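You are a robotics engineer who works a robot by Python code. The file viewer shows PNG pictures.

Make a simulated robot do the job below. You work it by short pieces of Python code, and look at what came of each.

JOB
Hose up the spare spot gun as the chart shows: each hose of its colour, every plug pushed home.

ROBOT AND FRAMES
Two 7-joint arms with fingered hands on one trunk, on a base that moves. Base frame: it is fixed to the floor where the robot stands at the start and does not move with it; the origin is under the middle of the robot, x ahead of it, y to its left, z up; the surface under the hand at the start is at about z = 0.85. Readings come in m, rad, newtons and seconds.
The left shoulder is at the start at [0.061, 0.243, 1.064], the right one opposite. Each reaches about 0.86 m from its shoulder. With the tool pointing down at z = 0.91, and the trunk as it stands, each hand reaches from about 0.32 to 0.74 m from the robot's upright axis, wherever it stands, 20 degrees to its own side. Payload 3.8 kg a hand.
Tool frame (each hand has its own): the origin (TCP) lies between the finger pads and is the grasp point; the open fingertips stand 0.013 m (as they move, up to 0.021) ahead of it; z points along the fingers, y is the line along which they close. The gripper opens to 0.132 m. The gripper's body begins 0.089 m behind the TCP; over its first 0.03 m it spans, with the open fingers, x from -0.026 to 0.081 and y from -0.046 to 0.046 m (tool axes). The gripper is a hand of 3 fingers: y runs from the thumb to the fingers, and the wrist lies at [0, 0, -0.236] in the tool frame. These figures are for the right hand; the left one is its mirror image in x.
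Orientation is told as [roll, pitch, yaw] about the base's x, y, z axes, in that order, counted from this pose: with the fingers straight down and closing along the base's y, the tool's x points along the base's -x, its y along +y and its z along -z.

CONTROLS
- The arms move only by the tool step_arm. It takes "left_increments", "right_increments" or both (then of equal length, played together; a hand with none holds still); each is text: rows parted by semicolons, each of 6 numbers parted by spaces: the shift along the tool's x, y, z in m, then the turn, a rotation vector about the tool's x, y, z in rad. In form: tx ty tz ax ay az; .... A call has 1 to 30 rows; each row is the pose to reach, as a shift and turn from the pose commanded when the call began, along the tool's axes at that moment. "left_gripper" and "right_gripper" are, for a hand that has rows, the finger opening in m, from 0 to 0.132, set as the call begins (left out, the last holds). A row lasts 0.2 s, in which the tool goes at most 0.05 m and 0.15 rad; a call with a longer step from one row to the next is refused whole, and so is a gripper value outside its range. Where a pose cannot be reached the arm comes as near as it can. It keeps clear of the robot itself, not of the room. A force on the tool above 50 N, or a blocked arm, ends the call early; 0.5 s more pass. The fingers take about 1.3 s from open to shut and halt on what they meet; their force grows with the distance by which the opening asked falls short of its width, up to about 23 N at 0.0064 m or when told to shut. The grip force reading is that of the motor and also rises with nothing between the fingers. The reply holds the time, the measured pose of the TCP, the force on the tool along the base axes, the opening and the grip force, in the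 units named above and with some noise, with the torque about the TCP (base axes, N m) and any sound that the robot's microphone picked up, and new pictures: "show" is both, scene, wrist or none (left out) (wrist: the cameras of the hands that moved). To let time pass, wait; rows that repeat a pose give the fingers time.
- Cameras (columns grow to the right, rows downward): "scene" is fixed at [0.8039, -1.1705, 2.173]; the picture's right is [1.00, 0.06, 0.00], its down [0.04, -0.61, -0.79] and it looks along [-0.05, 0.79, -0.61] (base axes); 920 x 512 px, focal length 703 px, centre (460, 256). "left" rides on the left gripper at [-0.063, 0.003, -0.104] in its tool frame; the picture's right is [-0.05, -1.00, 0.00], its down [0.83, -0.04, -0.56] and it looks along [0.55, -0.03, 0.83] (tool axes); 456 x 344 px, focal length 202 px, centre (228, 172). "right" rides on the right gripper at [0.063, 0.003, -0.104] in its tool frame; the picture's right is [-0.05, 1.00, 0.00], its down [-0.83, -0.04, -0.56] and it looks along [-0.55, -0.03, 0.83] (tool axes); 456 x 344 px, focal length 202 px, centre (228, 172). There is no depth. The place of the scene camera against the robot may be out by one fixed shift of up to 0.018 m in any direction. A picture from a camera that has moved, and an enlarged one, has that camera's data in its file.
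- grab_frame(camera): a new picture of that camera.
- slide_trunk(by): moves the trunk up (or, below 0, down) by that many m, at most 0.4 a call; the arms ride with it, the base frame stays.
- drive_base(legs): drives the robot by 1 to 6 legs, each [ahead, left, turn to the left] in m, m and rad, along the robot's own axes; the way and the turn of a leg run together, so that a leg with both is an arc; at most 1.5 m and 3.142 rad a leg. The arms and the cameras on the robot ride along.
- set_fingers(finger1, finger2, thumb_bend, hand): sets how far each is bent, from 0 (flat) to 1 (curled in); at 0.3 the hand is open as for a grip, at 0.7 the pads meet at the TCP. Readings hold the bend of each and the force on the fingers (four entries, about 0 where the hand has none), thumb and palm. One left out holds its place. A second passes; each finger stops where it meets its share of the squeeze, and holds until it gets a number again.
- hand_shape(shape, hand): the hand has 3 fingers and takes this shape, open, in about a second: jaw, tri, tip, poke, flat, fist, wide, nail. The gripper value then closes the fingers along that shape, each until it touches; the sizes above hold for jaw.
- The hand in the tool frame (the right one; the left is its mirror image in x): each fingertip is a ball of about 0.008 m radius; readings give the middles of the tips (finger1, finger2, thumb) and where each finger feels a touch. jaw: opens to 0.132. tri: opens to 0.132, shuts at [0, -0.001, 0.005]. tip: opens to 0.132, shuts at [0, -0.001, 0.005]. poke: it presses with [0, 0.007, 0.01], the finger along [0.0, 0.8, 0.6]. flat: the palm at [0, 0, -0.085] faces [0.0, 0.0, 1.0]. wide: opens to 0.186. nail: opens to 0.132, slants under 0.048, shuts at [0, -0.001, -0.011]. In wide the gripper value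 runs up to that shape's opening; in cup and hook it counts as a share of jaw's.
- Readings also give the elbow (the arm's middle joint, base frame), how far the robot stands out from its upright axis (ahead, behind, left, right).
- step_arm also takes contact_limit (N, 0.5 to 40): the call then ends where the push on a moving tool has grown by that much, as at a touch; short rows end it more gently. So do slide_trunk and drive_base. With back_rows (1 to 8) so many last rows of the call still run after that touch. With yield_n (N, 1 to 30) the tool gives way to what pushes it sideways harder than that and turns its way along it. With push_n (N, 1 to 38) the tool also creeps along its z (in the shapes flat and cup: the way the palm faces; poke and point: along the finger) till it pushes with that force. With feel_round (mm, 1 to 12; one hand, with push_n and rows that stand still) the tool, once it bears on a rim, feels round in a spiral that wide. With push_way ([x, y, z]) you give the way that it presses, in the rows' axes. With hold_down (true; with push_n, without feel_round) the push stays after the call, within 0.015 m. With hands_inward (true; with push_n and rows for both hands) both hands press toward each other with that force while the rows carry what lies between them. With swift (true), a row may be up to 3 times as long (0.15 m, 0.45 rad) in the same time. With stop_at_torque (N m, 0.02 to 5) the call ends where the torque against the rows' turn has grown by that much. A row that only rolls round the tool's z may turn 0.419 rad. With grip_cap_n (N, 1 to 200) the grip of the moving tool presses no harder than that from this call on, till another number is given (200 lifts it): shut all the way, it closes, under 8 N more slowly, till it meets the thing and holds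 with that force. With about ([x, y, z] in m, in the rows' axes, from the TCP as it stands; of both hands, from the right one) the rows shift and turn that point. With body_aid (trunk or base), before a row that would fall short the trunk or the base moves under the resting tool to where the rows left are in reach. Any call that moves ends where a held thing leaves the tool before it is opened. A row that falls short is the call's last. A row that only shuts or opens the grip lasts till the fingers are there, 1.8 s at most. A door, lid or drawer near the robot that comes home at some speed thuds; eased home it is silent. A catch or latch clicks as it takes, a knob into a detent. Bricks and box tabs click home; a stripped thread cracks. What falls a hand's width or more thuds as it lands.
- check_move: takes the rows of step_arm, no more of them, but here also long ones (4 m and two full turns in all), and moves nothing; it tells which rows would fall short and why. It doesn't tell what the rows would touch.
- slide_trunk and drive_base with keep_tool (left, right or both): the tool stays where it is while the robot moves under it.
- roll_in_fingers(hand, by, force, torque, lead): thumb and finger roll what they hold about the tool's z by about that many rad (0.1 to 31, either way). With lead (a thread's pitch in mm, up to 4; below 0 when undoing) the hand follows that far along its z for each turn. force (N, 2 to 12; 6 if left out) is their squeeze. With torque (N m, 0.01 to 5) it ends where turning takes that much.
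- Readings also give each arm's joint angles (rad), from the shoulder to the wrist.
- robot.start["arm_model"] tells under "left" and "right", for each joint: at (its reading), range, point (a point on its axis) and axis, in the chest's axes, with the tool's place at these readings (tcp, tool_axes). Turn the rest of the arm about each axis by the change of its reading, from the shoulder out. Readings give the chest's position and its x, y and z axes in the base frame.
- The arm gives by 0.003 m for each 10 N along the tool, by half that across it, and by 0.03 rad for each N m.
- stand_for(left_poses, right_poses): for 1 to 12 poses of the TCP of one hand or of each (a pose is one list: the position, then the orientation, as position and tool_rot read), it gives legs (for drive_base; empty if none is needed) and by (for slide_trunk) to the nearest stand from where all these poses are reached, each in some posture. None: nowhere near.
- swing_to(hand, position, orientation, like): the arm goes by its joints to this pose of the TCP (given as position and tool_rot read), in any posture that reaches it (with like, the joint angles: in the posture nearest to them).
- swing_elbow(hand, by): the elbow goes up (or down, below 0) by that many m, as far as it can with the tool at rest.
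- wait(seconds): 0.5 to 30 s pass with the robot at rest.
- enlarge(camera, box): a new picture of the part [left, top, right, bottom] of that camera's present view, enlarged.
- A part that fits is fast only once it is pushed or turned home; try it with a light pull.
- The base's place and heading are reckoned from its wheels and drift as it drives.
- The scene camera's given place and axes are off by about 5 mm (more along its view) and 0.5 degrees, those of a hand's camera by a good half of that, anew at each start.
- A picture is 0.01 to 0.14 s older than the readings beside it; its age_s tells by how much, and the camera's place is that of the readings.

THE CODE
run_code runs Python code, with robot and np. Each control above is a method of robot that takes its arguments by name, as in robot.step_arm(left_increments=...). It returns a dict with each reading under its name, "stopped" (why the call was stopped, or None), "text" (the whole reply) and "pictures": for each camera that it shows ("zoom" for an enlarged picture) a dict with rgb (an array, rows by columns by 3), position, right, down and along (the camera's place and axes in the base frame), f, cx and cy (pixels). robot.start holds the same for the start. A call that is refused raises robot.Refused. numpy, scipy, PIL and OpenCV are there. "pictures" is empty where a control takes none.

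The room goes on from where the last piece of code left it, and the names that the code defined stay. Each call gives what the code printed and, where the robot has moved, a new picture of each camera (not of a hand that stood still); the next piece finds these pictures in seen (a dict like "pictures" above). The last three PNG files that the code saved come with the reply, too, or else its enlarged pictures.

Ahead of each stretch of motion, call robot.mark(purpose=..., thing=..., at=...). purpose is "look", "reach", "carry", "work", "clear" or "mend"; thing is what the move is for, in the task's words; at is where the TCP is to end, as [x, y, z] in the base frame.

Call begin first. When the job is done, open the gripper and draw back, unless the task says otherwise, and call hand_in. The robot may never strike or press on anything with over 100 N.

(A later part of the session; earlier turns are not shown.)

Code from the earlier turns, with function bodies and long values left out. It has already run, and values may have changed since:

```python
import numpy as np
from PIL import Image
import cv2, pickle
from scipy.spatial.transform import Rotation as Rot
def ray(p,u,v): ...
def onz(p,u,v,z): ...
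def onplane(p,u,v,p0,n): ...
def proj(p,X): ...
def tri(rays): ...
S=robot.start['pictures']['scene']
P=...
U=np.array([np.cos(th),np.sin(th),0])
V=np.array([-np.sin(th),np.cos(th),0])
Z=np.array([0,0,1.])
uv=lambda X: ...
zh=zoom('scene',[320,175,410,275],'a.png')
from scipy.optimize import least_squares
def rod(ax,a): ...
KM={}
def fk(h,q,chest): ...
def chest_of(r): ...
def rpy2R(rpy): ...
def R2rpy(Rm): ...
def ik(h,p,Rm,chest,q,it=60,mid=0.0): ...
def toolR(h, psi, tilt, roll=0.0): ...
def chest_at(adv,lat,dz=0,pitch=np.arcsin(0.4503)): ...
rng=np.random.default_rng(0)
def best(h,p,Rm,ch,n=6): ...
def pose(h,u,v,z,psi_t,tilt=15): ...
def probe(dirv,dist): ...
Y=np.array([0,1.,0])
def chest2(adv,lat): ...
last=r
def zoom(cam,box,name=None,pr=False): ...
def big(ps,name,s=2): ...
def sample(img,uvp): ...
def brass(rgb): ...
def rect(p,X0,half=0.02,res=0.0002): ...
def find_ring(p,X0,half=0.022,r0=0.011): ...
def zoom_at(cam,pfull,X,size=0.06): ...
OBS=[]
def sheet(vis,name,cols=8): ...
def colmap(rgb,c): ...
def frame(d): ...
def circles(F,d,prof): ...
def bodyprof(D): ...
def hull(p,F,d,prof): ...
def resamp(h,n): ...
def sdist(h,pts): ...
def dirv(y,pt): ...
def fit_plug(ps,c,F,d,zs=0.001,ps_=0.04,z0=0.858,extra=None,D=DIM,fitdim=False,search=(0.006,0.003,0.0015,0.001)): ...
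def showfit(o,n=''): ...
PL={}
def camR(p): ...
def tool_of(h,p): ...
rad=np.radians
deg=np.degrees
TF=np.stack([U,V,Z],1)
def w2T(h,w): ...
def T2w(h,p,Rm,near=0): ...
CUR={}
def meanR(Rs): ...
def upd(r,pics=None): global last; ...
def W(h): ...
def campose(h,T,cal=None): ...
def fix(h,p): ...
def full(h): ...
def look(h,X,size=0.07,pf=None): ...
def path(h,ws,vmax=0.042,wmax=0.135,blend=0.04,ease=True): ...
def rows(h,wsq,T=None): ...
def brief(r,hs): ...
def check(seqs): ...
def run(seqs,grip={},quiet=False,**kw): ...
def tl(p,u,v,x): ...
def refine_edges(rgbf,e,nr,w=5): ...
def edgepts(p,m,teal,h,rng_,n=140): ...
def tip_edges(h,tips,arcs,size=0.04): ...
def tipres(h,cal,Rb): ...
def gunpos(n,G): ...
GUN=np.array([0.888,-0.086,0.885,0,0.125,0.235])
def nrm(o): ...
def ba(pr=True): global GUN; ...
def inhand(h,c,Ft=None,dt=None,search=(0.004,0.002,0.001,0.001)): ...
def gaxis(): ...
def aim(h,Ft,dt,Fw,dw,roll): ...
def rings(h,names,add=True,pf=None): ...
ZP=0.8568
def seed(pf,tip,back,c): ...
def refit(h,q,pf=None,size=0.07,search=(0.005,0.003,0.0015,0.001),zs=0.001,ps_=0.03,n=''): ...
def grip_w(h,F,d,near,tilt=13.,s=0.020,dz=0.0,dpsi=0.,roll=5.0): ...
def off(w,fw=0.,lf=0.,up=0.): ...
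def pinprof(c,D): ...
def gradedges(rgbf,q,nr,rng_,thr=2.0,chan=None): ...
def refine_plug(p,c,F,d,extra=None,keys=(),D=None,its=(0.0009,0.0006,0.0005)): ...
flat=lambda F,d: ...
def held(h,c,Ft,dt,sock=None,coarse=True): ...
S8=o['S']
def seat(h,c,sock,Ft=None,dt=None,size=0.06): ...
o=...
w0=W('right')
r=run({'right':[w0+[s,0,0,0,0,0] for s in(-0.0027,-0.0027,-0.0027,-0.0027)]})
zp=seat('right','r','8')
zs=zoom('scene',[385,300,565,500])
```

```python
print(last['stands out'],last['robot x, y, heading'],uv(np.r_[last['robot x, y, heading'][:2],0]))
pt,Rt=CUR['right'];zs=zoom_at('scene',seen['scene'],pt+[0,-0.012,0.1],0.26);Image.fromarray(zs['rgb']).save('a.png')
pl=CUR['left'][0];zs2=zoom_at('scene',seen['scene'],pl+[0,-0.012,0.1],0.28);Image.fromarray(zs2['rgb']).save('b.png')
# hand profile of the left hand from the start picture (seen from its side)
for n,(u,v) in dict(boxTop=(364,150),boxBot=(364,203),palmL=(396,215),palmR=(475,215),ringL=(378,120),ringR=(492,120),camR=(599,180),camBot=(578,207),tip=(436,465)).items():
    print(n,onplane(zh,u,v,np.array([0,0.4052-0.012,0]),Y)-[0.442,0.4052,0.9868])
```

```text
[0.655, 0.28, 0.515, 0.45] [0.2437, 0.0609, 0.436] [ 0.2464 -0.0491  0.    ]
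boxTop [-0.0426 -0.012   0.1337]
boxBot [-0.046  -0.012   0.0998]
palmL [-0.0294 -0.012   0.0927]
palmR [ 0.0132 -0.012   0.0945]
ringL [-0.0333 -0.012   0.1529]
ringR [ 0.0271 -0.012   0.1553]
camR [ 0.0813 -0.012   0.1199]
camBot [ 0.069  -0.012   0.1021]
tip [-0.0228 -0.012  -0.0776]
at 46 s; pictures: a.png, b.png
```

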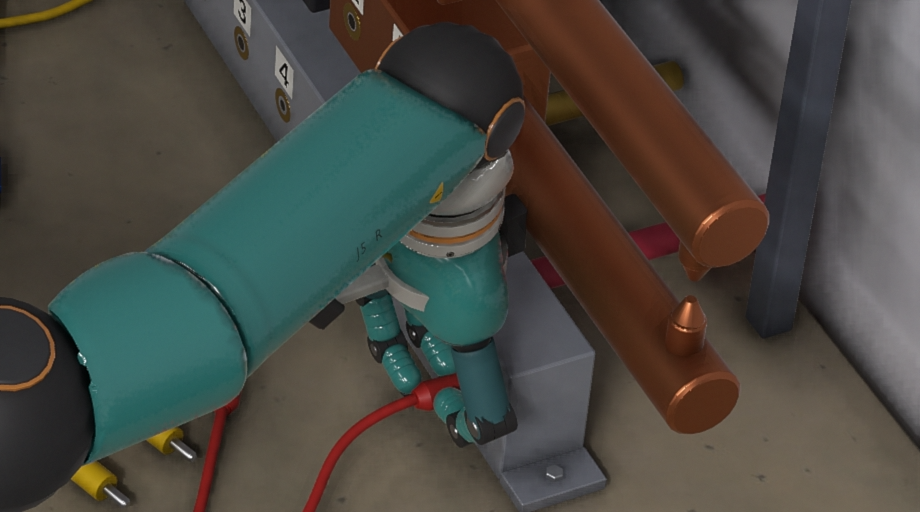

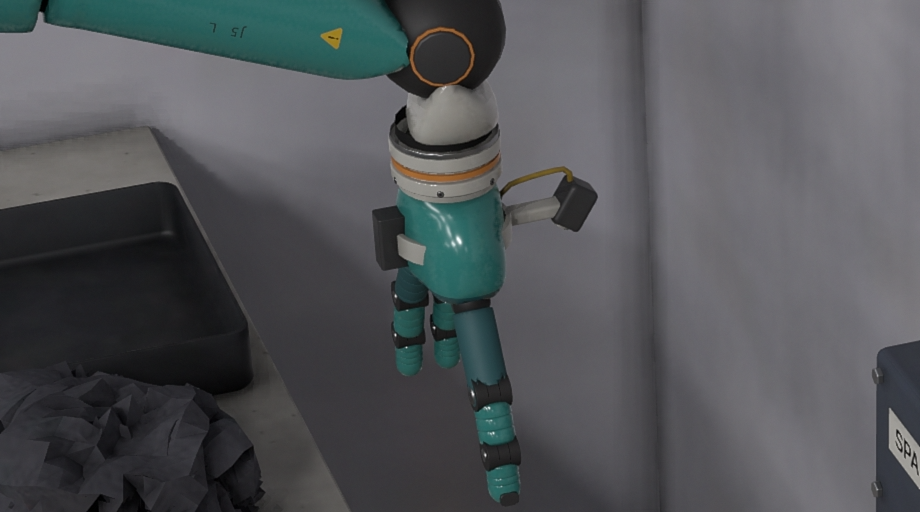

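```python
w0=W('right');hv=np.array([0.70,-0.25,0.99,-55,15,5])
robot.mark(purpose='clear',thing='red plug in socket 8',at=list(w2T('right',hv)[0]))
q=np.r_[[w0+[0.0008,0,0,0,0,0]]*3,path('right',[w0+[-0.008,0,0.03,0,3,0],w0+[-0.07,0.01,0.08,-10,6,0],hv],blend=0.03)]
print(check({'right':q})['text'][:30])
r=run({'right':q},{'right':0.026})
rings('right','87654');
# scene camera against the robot's frame
SC0={k:np.array(S[k]) for k in('position','right','down','along')}
def sccam(x):
    Rr=Rot.from_rotvec(x[3:]).as_matrix();return dict(position=SC0['position']+x[:3],right=Rr@SC0['right'],down=Rr@SC0['down'],along=Rr@SC0['along'])
ba()
sob=[(gunpos(n,GUN),nrm(o_)) for cam,st_,n,o_ in OBS if cam=='scene' and n not in 'CDEFJK']
for n,c in(('y2a','y'),('y2b','y'),('b2a','b'),('b2b','b'),('b3b','b')):
    p_,t_,b_=P[n];X=PL[n]['F']+0.016*PL[n]['d'];X[2]=ZP;sob.append((X,(np.array(t_)-[p_['cx'],p_['cy']])/p_['f']))
wt=np.r_[[1/0.0003]*(len(sob)-5),[1/0.0015]*5]
o_=least_squares(lambda x:np.r_[np.concatenate([(proj(dict(sccam(x),f=1,cx=0,cy=0),X)-m)*1.8*w_ for (X,m),w_ in zip(sob,wt)]),x[:3]/0.012,x[3:]/0.01],np.zeros(6),loss='soft_l1');print(o_.x,np.round(o_.fun,1))
SC=sccam(o_.x)
def topview(p,box,res=0.0007,z=0.854):
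    u0,u1,v0,v1=box;uu=np.arange(u1,u0,-res);vv=np.arange(v1,v0,-res);b,a=np.meshgrid(vv,uu)
    X=a[...,None]*U+b[...,None]*V+z*Z;q_=proj(p,X);H,W_=p['rgb'].shape[:2]
    ok=(q_[...,0]>0)&(q_[...,0]<W_)&(q_[...,1]>0)&(q_[...,1]<H)&((X-p['position'])@p['along']>0)
    return (np.clip(sample(p['rgb'].astype(float),q_)*1.3,0,255)*ok[...,None]).astype(np.uint8),ok
def gridit(im,box,res):
    u0,u1,v0,v1=box;im=np.ascontiguousarray(im)
    for u in np.arange(np.ceil(u0*20)/20,u1,0.05):
        y=int((u1-u)/res);cv2.putText(im,'%.2f'%u,(2,y+4),0,0.42,(255,255,255),1,cv2.LINE_AA)
        for v in np.arange(np.ceil(v0*20)/20,v1,0.05):cv2.drawMarker(im,(int((v1-v)/res),y),(255,255,255),cv2.MARKER_CROSS,5)
    for v in np.arange(np.ceil(v0*10)/10,v1,0.1):cv2.putText(im,'%.1f'%v,(int((v1-v)/res)-14,im.shape[0]-5),0,0.42,(255,255,255),1,cv2.LINE_AA)
    return im
def top(cam,box,res=0.0007):
    pf=full(cam);im,ok=topview(pf,box,res);H,W_=pf['rgb'].shape[:2]
    u0,u1,v0,v1=box;g=np.array([a*U+b*V+0.854*Z for a in np.linspace(u0,u1,12) for b in np.linspace(v0,v1,12)]);g=g[(g-pf['position'])@pf['along']>0.02];q_=proj(pf,g)
    lo=np.clip(q_.min(0),0,[W_,H]);hi=np.clip(q_.max(0),0,[W_,H]);nx,ny=2,2
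    for i in range(nx):
        for j in range(ny):
            b=[lo[0]+(hi[0]-lo[0])*i/nx-1,lo[1]+(hi[1]-lo[1])*j/ny-1,lo[0]+(hi[0]-lo[0])*(i+1)/nx+1,lo[1]+(hi[1]-lo[1])*(j+1)/ny+1]
            b=np.clip(b,0,[W_,H,W_,H]);i2,o2=topview(fix(cam,zoom(cam,b)),box,res);im[o2]=i2[o2]
    return gridit(im,box,res)
Image.fromarray(top('right',(0.52,0.9,-0.55,-0.1))).save('a.png')
Image.fromarray(top('scene',(0.42,0.92,-0.58,0.42),0.0009)).save('b.png')
```

```text
every row is in reach
right fi
t=50.4 right w= [  0.6995  -0.2509   0.992  -55.0052  14.9254   4.8045] F(uvz) [0.7 0.1 0.9] width 0.0254 grip 0.1 fing [0.1, 0.0, 0.0, 0.1, 0.0, 0.0]
   >> None ["right joints allow a turn about the tool's z of: [2.269, -3.665]"]
  ring 7 off(vz mm) [1.2 0.5] r 0.0102 q 0.77
  ring 6 off(vz mm) [1.4 0.4] r 0.0103 q 1.00
GUN [ 0.8896 -0.0867  0.8846 -0.0004  0.1251  0.235 ] +- [0.0007 0.0006 0.001  0.0032 0.0002 0.002 ] 
R [-0.0024 -0.0012  0.0023 -0.0034 -0.0028  0.0053] +- [0.0005 0.0004 0.001  0.0014 0.0014 0.0028] 
L [ 0.  0. -0. -0.  0. -0.] +- [0.003 0.003 0.003 0.005 0.005 0.005] chi2 9.4 171
[ 0.0056  0.0111  0.0086 -0.0023 -0.0024  0.0023] [-0.1 -0.1  0.   0.3 -0.  -0.2 -0.  -0.2  0.  -0.1  0.1 -0.2  0.1 -0.3  0.  -0.5  0.   0.2  0.   0.1  0.3  0.1  0.2  0.1 -1.1  1.2 -1.3  1.  -2.1
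  1.1 -2.4  0.  -0.7  3.6  0.5  0.9  0.7 -0.2 -0.2  0.2]
at 50 s; pictures: scene, right, a.png, b.png
```

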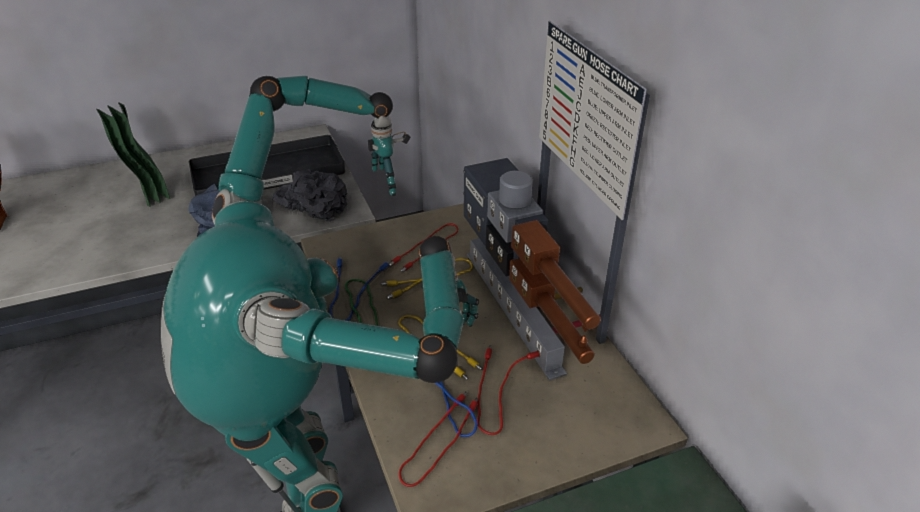

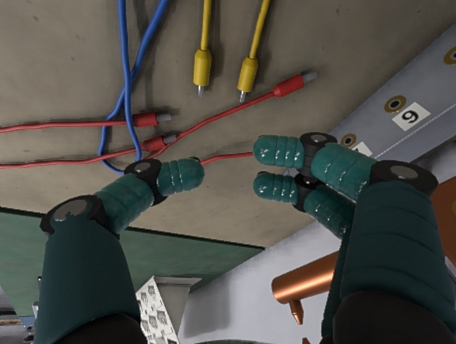

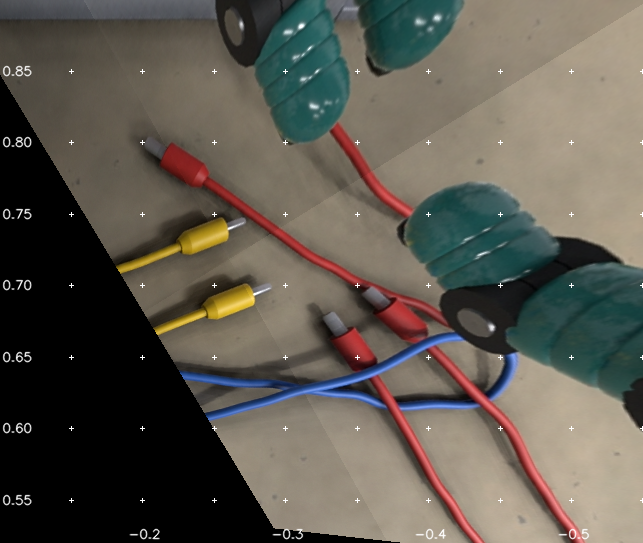

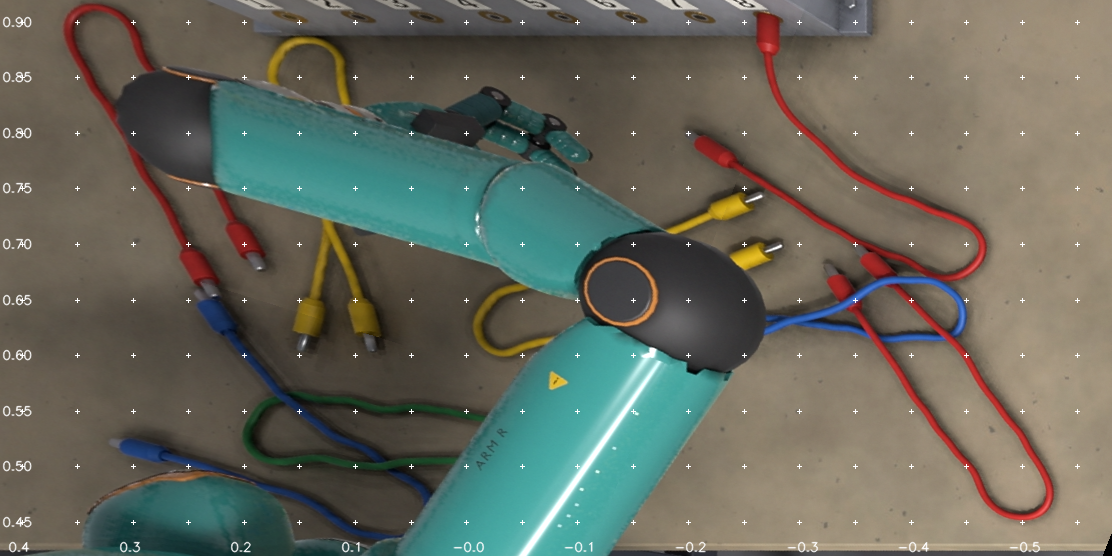

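```python
SGN={'right':1,'left':-1}
def dummy(h):return dict(campose(h,CUR[h]),f=201.9,cx=228.,cy=172.,rgb=np.zeros((344,456,1)))
def lying(h,q,size=0.065,search=(0.005,0.003,0.0015),n='',z0=None,zs=0.003):
    zp=look(h,q['F']-0.008*q['d'],size,dummy(h))
    o=fit_plug([zp],q['c'],q['F'],q['d'],z0=z0 or ZP,zs=zs,ps_=0.1,search=search)
    o=refine_plug(zp,q['c'],o['F'],o['d'],lambda F,d:np.array([(F[2]-0.014*d[2]-(z0 or ZP))/zs,d[2]/0.1]));showfit(o,n);q.update(F=o['F'],d=o['d']);return o
def footprint(h,w,op):
    """outline of tips and knuckles: (centre, radius) in the base frame"""
    pt,Rt=w2T(h,w);sx=SGN[h];a=op/2+0.008;out=[]
    for x in(0.012,-0.012):out+=[([x*sx,a,-0.0108],0.008),([x*sx,a+0.0105,-0.015],0.0085),([x*sx,a+0.021,-0.0195],0.0095)]
    out+=[([0,-a,-0.0125],0.008),([0,-a-0.011,-0.0155],0.0085),([0,-a-0.023,-0.0185],0.0095)]
    return [(pt+Rt@np.array(c),r_) for c,r_ in out]
def plan_view(cam,h,ws,op,half=0.085,res=0.0004,name='a.png',extra=None):
    c=ws[-1];box=(c[0]-half,c[0]+half,c[1]-half,c[1]+half);pf=dummy(cam) if cam!='scene' else fix('scene',seen['scene'])
    im,_=topview(look(cam,np.r_[(TF@c[:3])[:2],0.855],2.4*half,pf),box,res,z=0.856);im=gridit(im,box,res)
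    for w,col in zip(ws,[(255,160,0),(255,255,255)][-len(ws):]):
        for X,r_ in footprint(h,w,op):
            a=uv(X);cv2.circle(im,(int((box[3]-a[1])/res),int((box[1]-a[0])/res)),int(r_/res),col,1,cv2.LINE_AA)
    if extra is not None:
        e=cv2.resize(extra,(int(extra.shape[1]*im.shape[0]/extra.shape[0]),im.shape[0]));im=np.concatenate([im,e],1)
    Image.fromarray(im).save(name)
def GW(h,q,near,**k):
    k.setdefault('tilt',15.);k.setdefault('s',0.0203);return grip_w(h,q['F'],q['d'],near,**k)
o=lying('right',PL['y2a'],n='y2a')
g=off(GW('right',PL['y2a'],-60),0,-0.003);hv=off(g,0,0,0.028)
robot.mark(purpose='reach',thing='yellow hose plug for socket 5',at=list(w2T('right',g)[0]))
r=run({'right':path('right',[hv])},{'right':0.022});print(r['right_fingertips'])
o=lying('right',PL['y2a'],n='y2a');g=off(GW('right',PL['y2a'],-60),0,-0.003);print(g)
plan_view('right','right',[g],0.022,extra=o['vis'][0])
```

```text
y2a F uvz [ 0.6931 -0.2718  0.8581] yaw_t -68.8 pitch 0.6 (131, 71, 20, 'sd z 0.4 pitch 0.4')
t=51.9 right w= [  0.6855  -0.2527   0.8769 -68.7453  14.9346   4.8846] F(uvz) [-0.3  0.1 -0.5] width 0.0213 grip 0.1 fing [0.1, 0.0, 0.0, 0.0, 0.0, 0.0]
   >> None ["right joints allow a turn about the tool's z of: [2.269, -4.014]"]
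[[0.0121, 0.0188, -0.0108], [-0.0121, 0.0198, -0.0107], [-0.0004, -0.0206, -0.012]]
y2a F uvz [ 0.6924 -0.2713  0.8579] yaw_t -69.0 pitch 0.2 (130, 44, 14, 'sd z 0.2 pitch 0.3')
[  0.6845  -0.2547   0.8498 -68.9536  15.       5.    ]
at 52 s; pictures: scene, right, a.png
```

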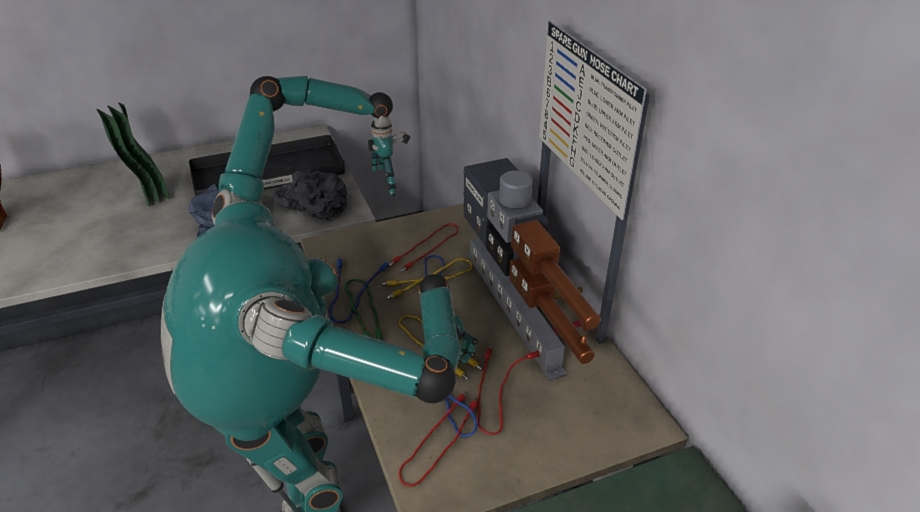

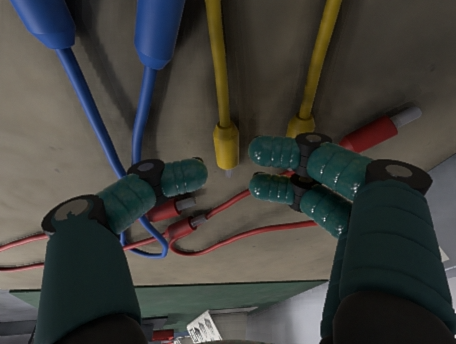

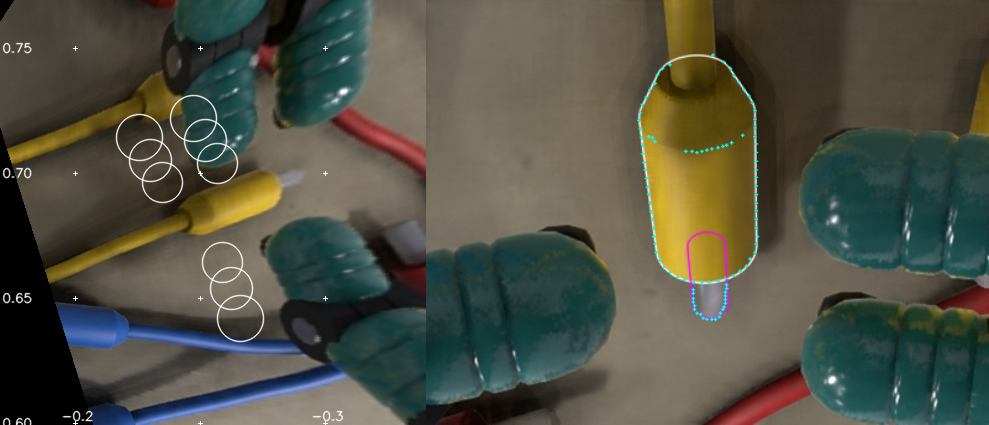

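```python
def descend(h,g,c,via=(),limit=3.0,look_=True):
    """down to the grip pose g; via: (left, up) offsets for a sliding landing"""
    w0=W(h);via=list(via) or [(0,0.012),(0,0.007),(0,0.004),(0,0.002)]
    a=off(g,0,*via[0]);n=max(1,int(np.ceil(np.linalg.norm((a-w0)[:3])/0.006)))
    q=[w0+(a-w0)*np.r_[[min(1,(i+1)/n*1.6)]*2,(i+1)/n,[min(1,(i+1)/n*1.6)]*3] for i in range(n)]+[off(g,0,*v) for v in via[1:]]+[off(g,0,0,u) for u in(0.0005,-0.001,-0.0022,-0.0032)]
    r=run({h:q},contact_limit=limit);print('   height over plan %.1f mm'%((W(h)-g)[2]*1000))
    if look_:
        o=held(h,c,np.array([-0.018*SGN[h],0.0,-0.002]),np.array([-0.966*SGN[h],0,0.259]))
        print('   s=%.1f'%(1000*(o['Ft']-[0,0,-0.0125])@o['dt']));big(o['vis'],'a.png',1);return o
o=descend('right',g,'y')
```

```text
t=54.3 right w= [  0.6844  -0.2561   0.8509 -69.1689  14.9151   4.9396] F(uvz) [-0.4  0.2  1.7] width 0.0217 grip 0.1 fing [0.7, 0.0, 0.0, 0.0, 0.9, 0.0]
   >> stopped in row 10 (right hand): the force on the tool changed by as much as was asked; the commanded pose now lies on the row's line, as far along as the tool got ['right_touch: [[0.0165, 0.0139, -0.0029], -, [0.0049, -0.0217, -0.004]]', "right joints allow a turn about the tool's z of: [2.269, -4.014]", "stopped in row 10 (right hand): the force on the tool changed by as much as was asked; the commanded pose now lies on the row's line, as far along as the tool got"]
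   height over plan 1.1 mm
held F uvz [ 0.6927 -0.2723  0.8581] yaw_t -69.2 pitch 0.7 (112, 27, 14, 'sd z 0.2 pitch 0.3')
   in tool [-0.0193  0.0026 -0.0021] tilt 14.2 yaw 0.0
   s=21.3
at 54 s; pictures: scene, right, a.png
```

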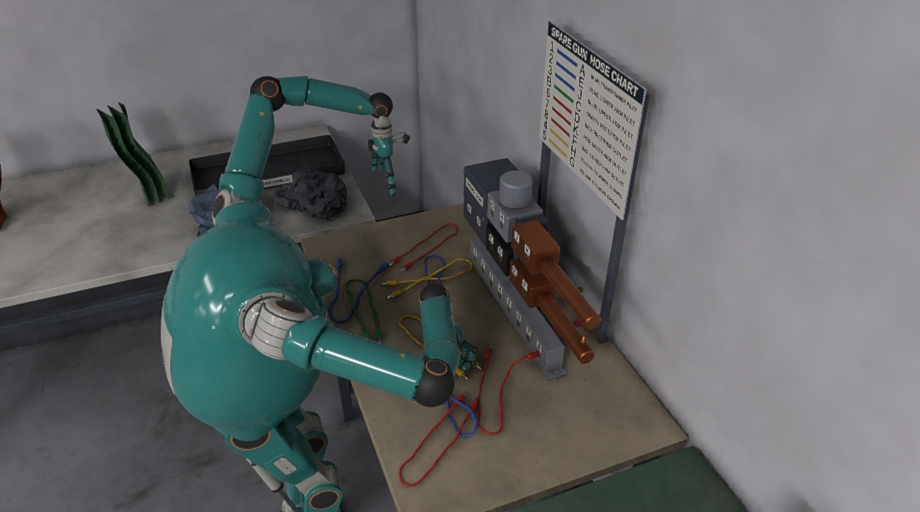

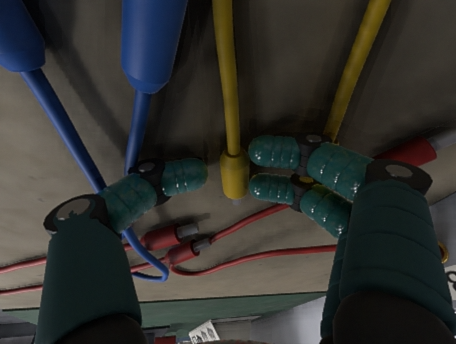

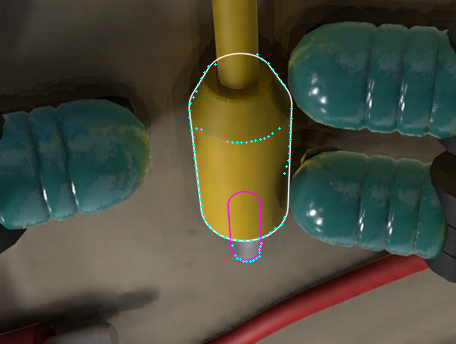

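```python
NOM={'right':(np.array([-0.0197,-0.0042,-0.0018]),np.array([-0.978,-0.10,0.185])),'left':(np.array([0.0197,-0.0042,-0.0018]),np.array([0.978,-0.10,0.185]))}
for h in NOM:NOM[h]=(NOM[h][0],NOM[h][1]/np.linalg.norm(NOM[h][1]))
def hover_w(h,sock,roll,s=0.029):return aim(h,*NOM[h],gunpos(sock,GUN)-s*gaxis(),gaxis(),roll)
def pinch(h,fw=0.0,lf=0.0,push=3.0):
    w0=off(W(h),fw,lf);r=run({h:[w0]*3},{h:0.0},push_n=push);return r[h+'_gripper_force']>8 and r[h+'_width']>0.004
def virt(h,Ft,dt,extra):
    Rr=rod(np.array([0,1.,0]),rad(extra)*SGN[h]);pv=Ft-0.008*dt
    return pv+Rr@(Ft-pv),Rr@dt
ST={}
def measure(h,c,sock,Ft=None,dt=None):
    o=held(h,c,NOM[h][0] if Ft is None else Ft,NOM[h][1] if dt is None else dt,sock);ST.update(o=o,vis=[o['vis'][0]])
    e=TF.T@(o['F']+0.016*o['d']-o['S']);t=deg(np.arcsin(o['dt'][2]))
    return o['rms'][0]>35 and o['rms'][1]>12 and np.abs(o['Ft']-NOM[h][0]).max()<0.005 and -1<t<19 and np.abs(e[1:]).max()<0.012 and e[0]<-0.004
def pose_at(h,s,roll,final=13.5):
    o=ST['o'];ax=gaxis();t0=aim(h,o['Ft'],o['dt'],o['S'],ax,roll)[4];ex=max(0,final-t0)*np.clip((0.0135-s)/0.0095,0,1)
    return aim(h,*virt(h,o['Ft'],o['dt'],ex),o['S']-s*ax,ax,roll)
def feel_in(h,roll,final=13.5):
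    o=ST['o'];s0=(o['S']-o['F'])@gaxis();w0=W(h)
    ss=[max(0.0205,s0-0.004),0.019,0.0165,0.014,0.0115,0.009,0.007];q=np.array([pose_at(h,s,roll,final) for s in ss])
    if rad(np.linalg.norm((q[0]-w0)[3:]))>0.06 or np.linalg.norm((q[0]-w0)[1:3])>0.003:q=np.r_[[(w0+q[0])/2],q]
    r=run({h:q},contact_limit=9.0);dpt=(W(h)-q[-1])[0];ST['s']=0.007-dpt;print('   body %.1f mm from the ring'%(ST['s']*1000))
    return ST['s']<0.011
def push_home(h,roll,final=13.5,over=0.0075):
    w0=W(h);ss=[s for s in(0.0045,0.002,0,-0.002,-0.004,-0.006,-over) if s<ST['s']]
    base=pose_at(h,ST['s'],roll,final);q=np.array([w0+pose_at(h,s,roll,final)-base for s in ss])
    r=run({h:q},contact_limit=23.0);ST['snap']='snap' in r['text'] or 'click' in r['text'];return ST['snap']
def tug(h):
    w0=W(h);f=-(np.array(last[h+'_wrist_force'])@U);b=max(f,0)/2800+0.0016
    r=run({h:[w0-[b*0.6,0,0,0,0,0]]+[w0-[b,0,0,0,0,0]]*3});f=np.array(r[h+'_mean force'])@U;mv=(w0-W(h))[0]
    print('   pull %.1f N, hand came back %.1f mm'%(f,mv*1000));return f>1.0 and mv<0.0025
def seated(h,sock):
    zp=seat(h,None,sock);ST['vis'].append(np.clip(zp['rgb']*1.35,0,255).astype(np.uint8))
def insert(h,c,sock,roll,final=13.5,**k):
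    robot.mark(purpose='work',thing='push plug home in socket '+sock,at=list(gunpos(sock,GUN)-0.019*U))
    ok=measure(h,c,sock,**k)
    if not ok:print('MEASURE doubtful')
    ok=ok and feel_in(h,roll,final) and push_home(h,roll,final) and tug(h)
    seated(h,sock);sheet(ST['vis'],'a.png',2);print('RESULT',ok);return ok
def carry(h,c,sock,roll,via,near=0,**k):
    w=hover_w(h,sock,roll);w[3]+=360*np.round((near-w[3])/360)
    robot.mark(purpose='carry',thing={'r':'red','b':'blue','y':'yellow','g':'green'}[c]+' hose plug to socket '+sock,at=list(w2T(h,w)[0]))
    r=run({h:path(h,[np.array(v,float) for v in via]+[w],**k)});return not r['stopped']
def precheck(h,sock,roll,via):
    w=hover_w(h,sock,roll);t=check({h:path(h,[np.array(v,float) for v in via]+[w,w+[0.035,0,0,0,3,0]])})['text'];ok=t.startswith('every');print(t[:21] if ok else t);return ok
h='right';w0=W(h);w=hover_w(h,'5',3.0);print(w)
via=[w0+[0.003,0.003,0.045,4,0,0],w+[-0.04,-0.015,0.018,-10,0,0]]
if precheck(h,'5',3.0,via) and pinch(h,0.001) and carry(h,'y','5',3.0,via):insert(h,'y','5',3.0)
```

```text
[ 0.8412 -0.1141  0.8793  5.7242 11.0133  3.    ]
every row is in reach
t=55.4 right w= [  0.6836  -0.2564   0.8496 -69.2373  14.9026   4.9201] F(uvz) [0.6 1.  0.5] width 0.0115 grip 17.6 fing [7.0, 7.9, 0.0, 0.1, 13.9, 0.0]
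   >> None ['left_mean force: [0.38, 0.26, -0.23]', 'right_mean force: [0.77, 1.12, 2.79]', 'right_touch: [[0.01, 0.0068, -0.0103], [-0.0122, 0.0068, -0.0069], [-0.0026, -0.0087, -0.0079]]', "right joints allow a turn about the tool's z of: [2.269, -4.014]"]
t=58.3 right w= [ 0.8419 -0.1129  0.8821  5.9914 11.4987  2.9259] F(uvz) [ 0.1  0.6 -0.2] width 0.0101 grip 16.2 fing [5.7, 7.2, 0.0, 0.0, 13.1, 0.0]
   >> None ['right_touch: [[0.0097, 0.0066, -0.0105], [-0.0109, 0.0075, -0.0067], [-0.0016, -0.008, -0.0107]]', "right joints allow a turn about the tool's z of: [4.712, -2.269]"]
held F uvz [ 0.8638 -0.1131  0.886 ] yaw_t 3.9 pitch -0.3 (70, 37, 20, 'sd z 0.4 pitch 0.4')
   in tool [-0.0221 -0.0023  0.0004] tilt 11.6 yaw -2.1
   ring off(vz mm) [-0.1  1.1] r 0.01023 q 0.88
   tip-socket (uvz mm) [-9.8  4.7  0.2]
t=60.4 right w= [ 0.8598 -0.1152  0.878   2.0391 12.764   2.7733] F(uvz) [-1.3  1.5 -0.3] width 0.0096 grip 23.1 fing [6.5, 8.8, 0.0, 0.0, 13.8, 0.0]
   >> None ['right_touch: [[0.0092, 0.007, -0.0112], [-0.0117, 0.0062, -0.0053], [-0.0009, -0.0085, -0.0099]]', "right joints allow a turn about the tool's z of: [4.712, -2.269]"]
   body 8.0 mm from the ring
t=62.3 right w= [ 0.8726 -0.1158  0.8774  2.2916 13.2758  2.9787] F(uvz) [-8.4  2.1 -1.2] width 0.0094 grip 23.1 fing [10.5, 10.3, 0.1, 0.1, 18.5, 0.0]
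   >> None ['right_touch: [[0.0086, 0.007, -0.01], [-0.0118, 0.0072, -0.0064], [-0.0015, -0.0084, -0.0091]]', "right joints allow a turn about the tool's z of: [3.84, -2.269]", 'heard: snap']
t=63.2 right w= [ 0.8723 -0.1161  0.8776  2.2099 13.4756  2.9783] F(uvz) [-0.   3.  -1.8] width 0.0091 grip 22.9 fing [9.5, 10.9, 0.0, 0.0, 17.5, 0.0]
   >> None ['left_mean force: [-0.31, -0.01, 0.19]', 'right_mean force: [-0.79, 2.25, -2.18]', 'right_touch: [[0.0092, 0.0066, -0.01], [-0.0127, 0.0075, -0.006], [-0.0014, -0.0077, -0.0083]]', "right joints allow a turn about the tool's z of: [3.84, -2.269]"]
   pull 0.2 N, hand came back 0.3 mm
RESULT False
at 63 s; pictures: scene, right, a.png
```

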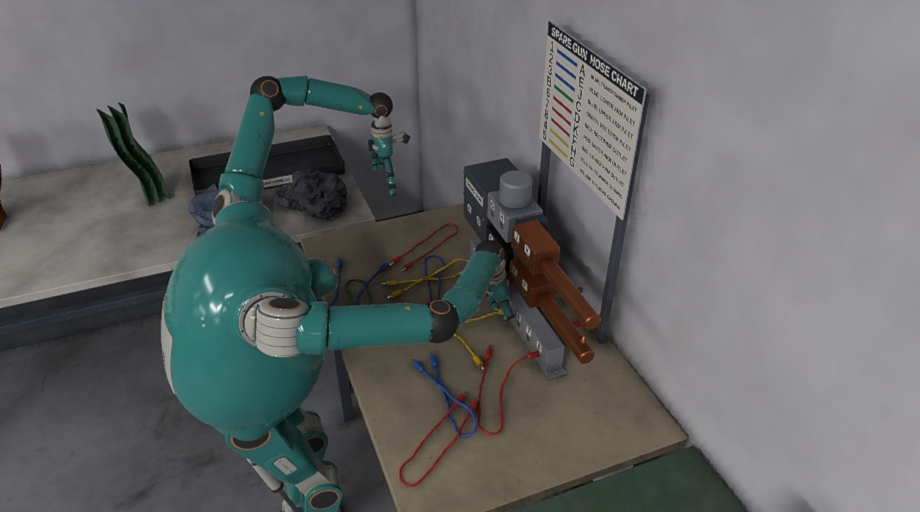

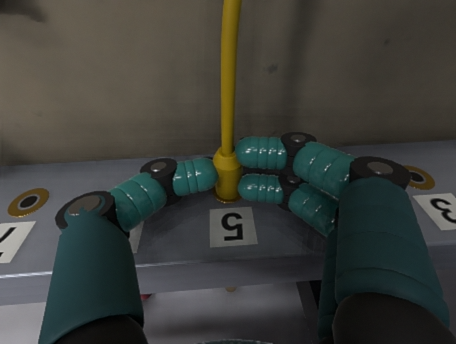

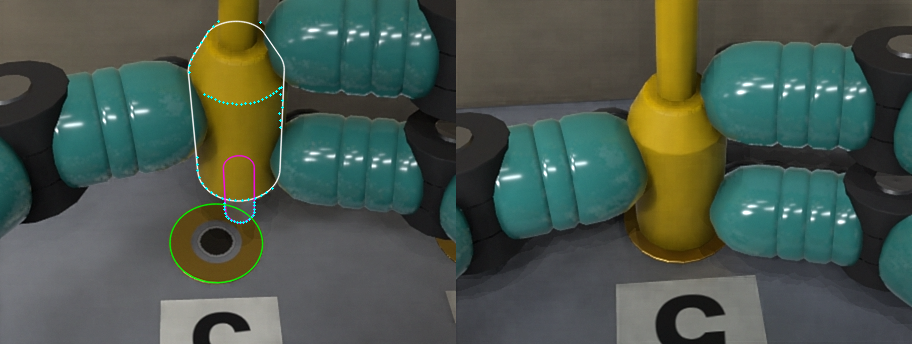

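```python
for h,sx in SGN.items():
    d=np.array([-0.98*sx,-0.055,0.19]);NOM[h]=(np.array([-0.021*sx,-0.003,-0.0005]),d/np.linalg.norm(d))
def tug(h):
    w0=W(h);f=-(np.array(last[h+'_wrist_force'])@U);b=max(f,0)/2300+0.0028
    r=run({h:[w0-[b*0.6,0,0,0,0,0]]+[w0-[b,0,0,0,0,0]]*3});f=np.array(r[h+'_mean force'])@U;mv=(w0-W(h))[0]
    print('   pull %.1f N, hand came back %.1f mm'%(f,mv*1000));return f>1.0 and mv<0.0025
def release_path(h,ws,up=0.03,**k):
    w0=W(h);Ft=ST['o']['Ft'];sh=TF.T@(CUR[h][1][:,1]*(Ft[1]*0.5));w1=w0+np.r_[sh,0,0,0]
    k.setdefault('blend',0.03)
    return np.r_[[w1]*3,path(h,[w1+[-0.009,0,up,0,1,0]]+list(ws),**k)]
h='right';w0=W(h);r=run({h:[w0-[0.002,0,0,0,0,0]]*4});print(np.array(r['right_mean force'])@U)
if np.array(r['right_mean force'])@U>1.0:
    park=np.array([0.63,-0.27,0.99,70,15,5])
    robot.mark(purpose='clear',thing='yellow plug in socket 5',at=list(w2T(h,park)[0]))
    q=release_path(h,[w0+[-0.07,-0.02,0.08,8,0,0],park]);print(check({h:q})['text'][:22])
    r=run({h:q},{h:0.024})
    rings('right','1234678ABCDEF');ba()
    Image.fromarray(top('right',(0.5,0.9,-0.3,0.3),0.0008)).save('a.png')
    Image.fromarray(top('scene',(0.42,0.92,-0.58,0.42),0.001)).save('b.png')
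```

```text
t=64.1 right w= [ 0.8718 -0.1162  0.8779  2.231  13.5018  3.0023] F(uvz) [ 6.   3.9 -2.4] width 0.009 grip 22.6 fing [8.7, 11.4, 0.1, 0.1, 16.9, 0.0]
   >> None ['left_mean force: [-0.1, -0.18, 0.09]', 'right_mean force: [3.24, 4.98, -2.15]', 'right_touch: [[0.0086, 0.006, -0.0094], [-0.0131, 0.0069, -0.0047], [-0.0008, -0.008, -0.0095]]', "right joints allow a turn about the tool's z of: [4.712, -2.269]"]
5.05746962056914
every row is in reach

t=67.5 right w= [ 0.6244 -0.2692  0.9893 69.9786 15.0082  4.8069] F(uvz) [-0.6  0.4  0.4] width 0.024 grip 0.1 fing [0.0, 0.1, 0.1, 0.1, 0.0, 0.0]
   >> None ["right joints allow a turn about the tool's z of: [4.712, -1.222]"]
  ring 1 off(vz mm) [ 1.6 -0.1] r 0.0098 q 0.98
  ring 2 off(vz mm) [ 1.4 -0.1] r 0.0099 q 1.00
  ring 3 off(vz mm) [1.1 0. ] r 0.0100 q 1.00
  ring 4 off(vz mm) [0.9 0.1] r 0.0100 q 1.00
  ring 7 off(vz mm) [0.6 0.1] r 0.0102 q 1.00
  ring A off(vz mm) [1.8 0.2] r 0.0099 q 0.89
  ring B off(vz mm) [1.5 0.2] r 0.0100 q 0.96
  ring C off(vz mm) [1.1 0.2] r 0.0102 q 0.79
  ring F off(vz mm) [0.6 0.1] r 0.0105 q 0.66
GUN [ 0.8895 -0.0867  0.8847 -0.0001  0.1251  0.235 ] +- [0.0006 0.0005 0.0009 0.0027 0.0002 0.002 ] 
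R [-0.0023 -0.0011  0.0022 -0.0033 -0.0027  0.0055] +- [0.0004 0.0004 0.0009 0.0012 0.0011 0.0024] 
L [-0.  0. -0. -0. -0.  0.] +- [0.003 0.003 0.003 0.005 0.005 0.005] chi2 10.2 189
at 68 s; pictures: scene, right, a.png, b.png
```

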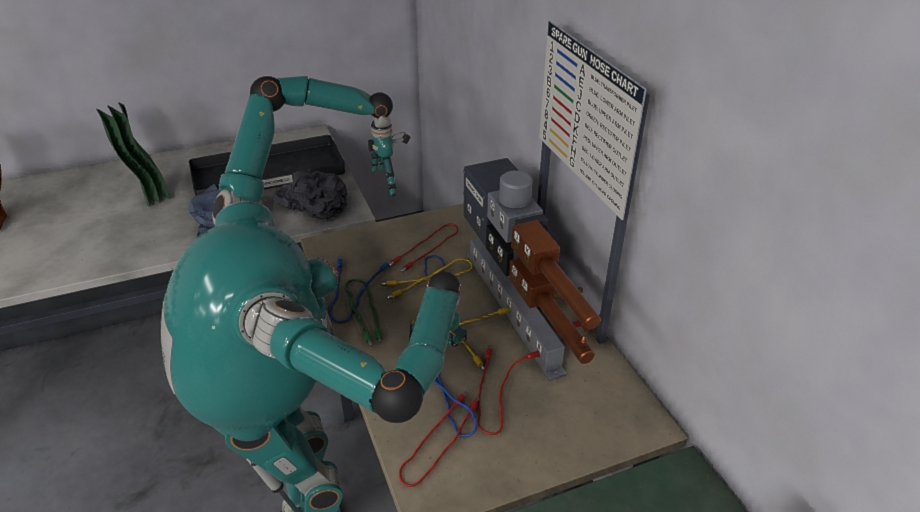

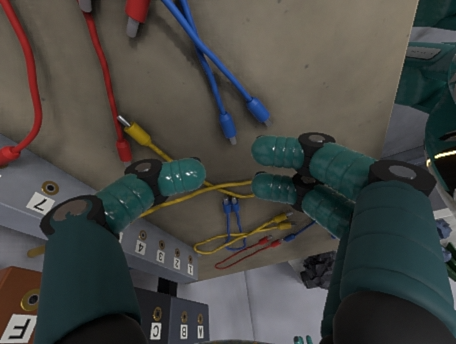

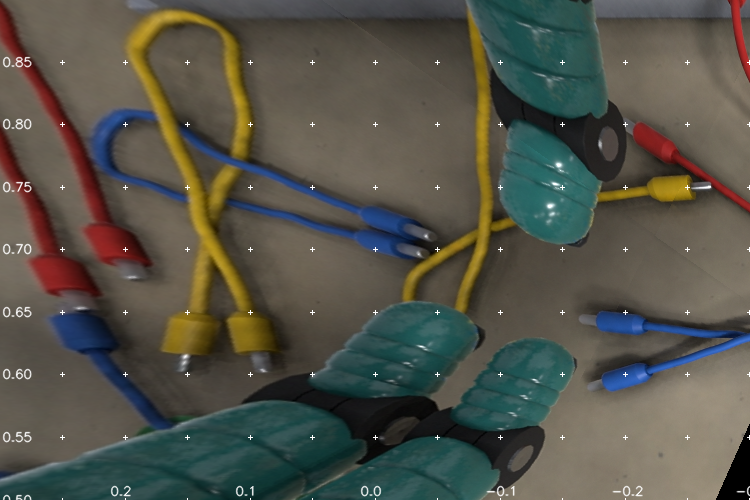

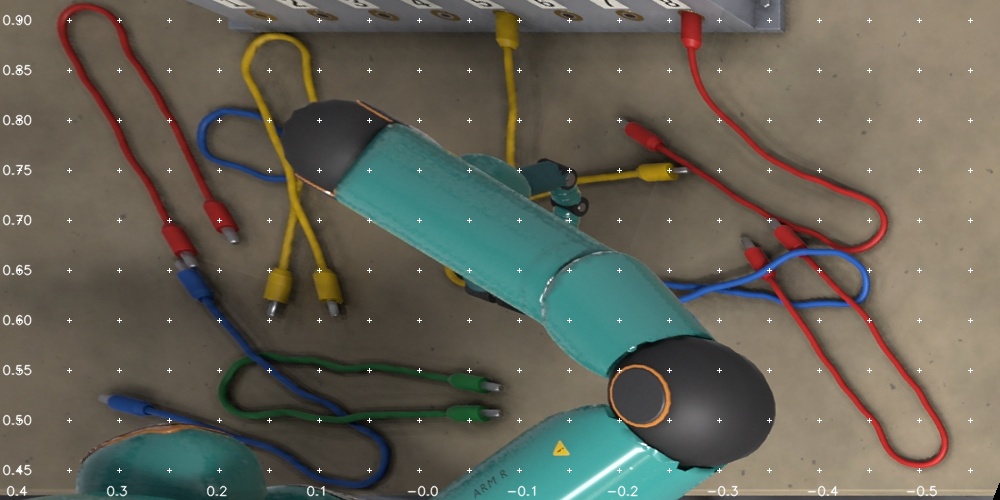

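```python
h='left'
g=GW(h,PL['b2b'],-110);hv=off(g,0,0.012,0.034);print(g)
robot.mark(purpose='reach',thing='blue hose plug for socket 2',at=list(w2T(h,off(g,0,0.04))[0]))
q=path(h,[hv+[-0.01,0.06,0.06,-8,0,0],hv]);t=check({h:q})['text'];print(len(q),t[:200])
if t.startswith('every'):
    r=robot.hand_shape(shape='nail',hand=h);upd(r)
    r=run({h:path(h,[hv+[-0.01,0.06,0.06,-8,0,0],hv])},{h:0.024});print(r['left_fingertips'],r['left_joint angles'])
    vis=tip_edges('left',r['left_fingertips'],[(-70,60),(-60,60),(120,240)])
    sheet(vis,'a.png',3)
    rings('left','34678EF',add=False)
```

```text
[   0.717    -0.0145    0.8498 -110.6156   15.       -5.    ]
12 left hand would fall short: row 5, 6, 7, 8, 9, 10, 11, 12 (row 5: joint 1, 2 at its end (1 is at the shoulder); short by 0.024 m and 0.07 rad; another posture of the arm reaches the last pose; with bo
at 68 s; pictures: scene
```

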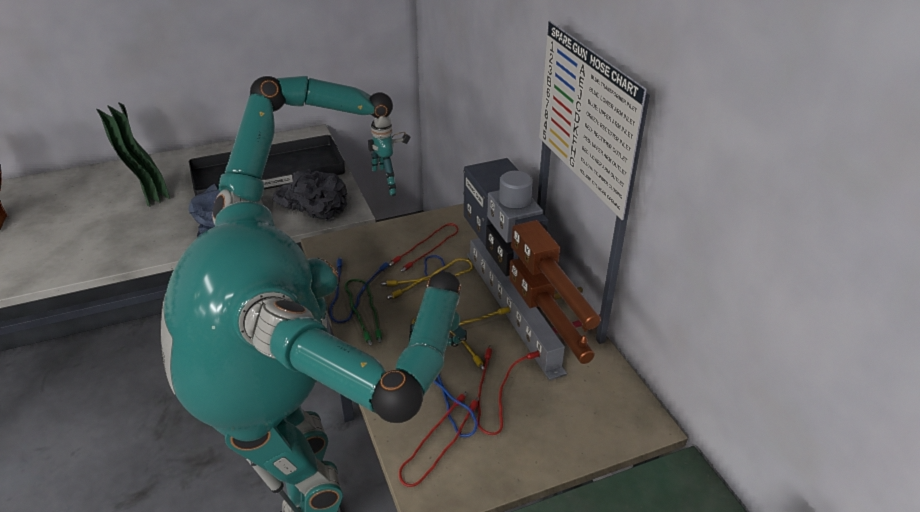

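```python
h='left';ch=chest_of(last);q0=np.array(last['left_joint angles']);print(q0,last['right_joint angles'])
def selfmotion(h,T,q,step=0.06,n=120):
    m=KM[h];out={}
    for sg in(1,-1):
        qq=q.copy();prev=None;L_=[]
        for k in range(n):
            pp,RR,pts,axs=fk(h,qq,ch);J=np.r_[np.cross(axs,pp-pts).T,axs.T];nv=np.linalg.svd(J)[2][-1]
            nv=nv*(sg*np.sign(nv[0]) if prev is None else np.sign(nv@prev));prev=nv
            qq,e,mg=ik(h,*T,ch,qq+step*nv,it=6)
            if e>1e-3 or mg<0.005:break
            L_.append((qq.copy(),uv(fk(h,qq,ch)[2][3]),mg))
        out[sg]=L_
    return out
sm=selfmotion(h,CUR[h],q0)
for sg in sm:
    print(sg,len(sm[sg]))
    for q_,e_,mg in sm[sg][::6]:print('  ',np.round(q_,2),np.round(e_,3),round(mg,2))
T=w2T(h,hv+[-0.01,0.05,0.09,-8,0,0]);sols=[]
for s_ in range(40):
    q_,e,mg=ik(h,*T,ch,rng.uniform(KM[h]['lo'],KM[h]['hi']),it=80,mid=0.5)
    if e<1e-3 and all(np.abs(q_-x).max()>0.5 for x in sols):sols.append(q_);print(np.round(q_,2),np.round(uv(fk(h,q_,ch)[2][3]),3),round(mg,2))
print(t)
```

```text
[-0.408  2.463  0.422  1.552 -0.777  1.278 -1.368] [1.293, 1.468, -0.939, 2.18, 1.827, -1.342, -1.77]
1 4
   [-0.39  2.48  0.38  1.55 -0.75  1.26 -1.39] [0.404 0.386 1.384] 0.08
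-1 24
   [-0.43  2.44  0.46  1.55 -0.8   1.29 -1.35] [0.403 0.395 1.375] 0.12
   [-0.57  2.35  0.71  1.54 -0.94  1.39 -1.27] [0.403 0.417 1.35 ] 0.22
   [-0.76  2.29  0.98  1.53 -1.05  1.47 -1.22] [0.405 0.431 1.329] 0.28
   [-0.96  2.26  1.25  1.53 -1.14  1.54 -1.18] [0.407 0.44  1.31 ] 0.19
[ 1.85  0.89 -1.57  1.54 -1.06  1.33  0.45] [0.582 0.307 1.252] 0.67
[ 1.61  0.85 -1.2   1.54  1.86 -1.55 -2.6 ] [0.586 0.315 1.19 ] 0.4
left hand would fall short: row 5, 6, 7, 8, 9, 10, 11, 12 (row 5: joint 1, 2 at its end (1 is at the shoulder); short by 0.024 m and 0.07 rad; another posture of the arm reaches the last pose; with body_aid the robot looks for a place from which the rows are in reach)
left fingertips at the last pose, as now bent (base frame): [[0.592, 0.299, 0.882], [0.594, 0.276, 0.889], [0.741, 0.3, 0.874]]
at 68 s; pictures: none, as the robot has not moved
```

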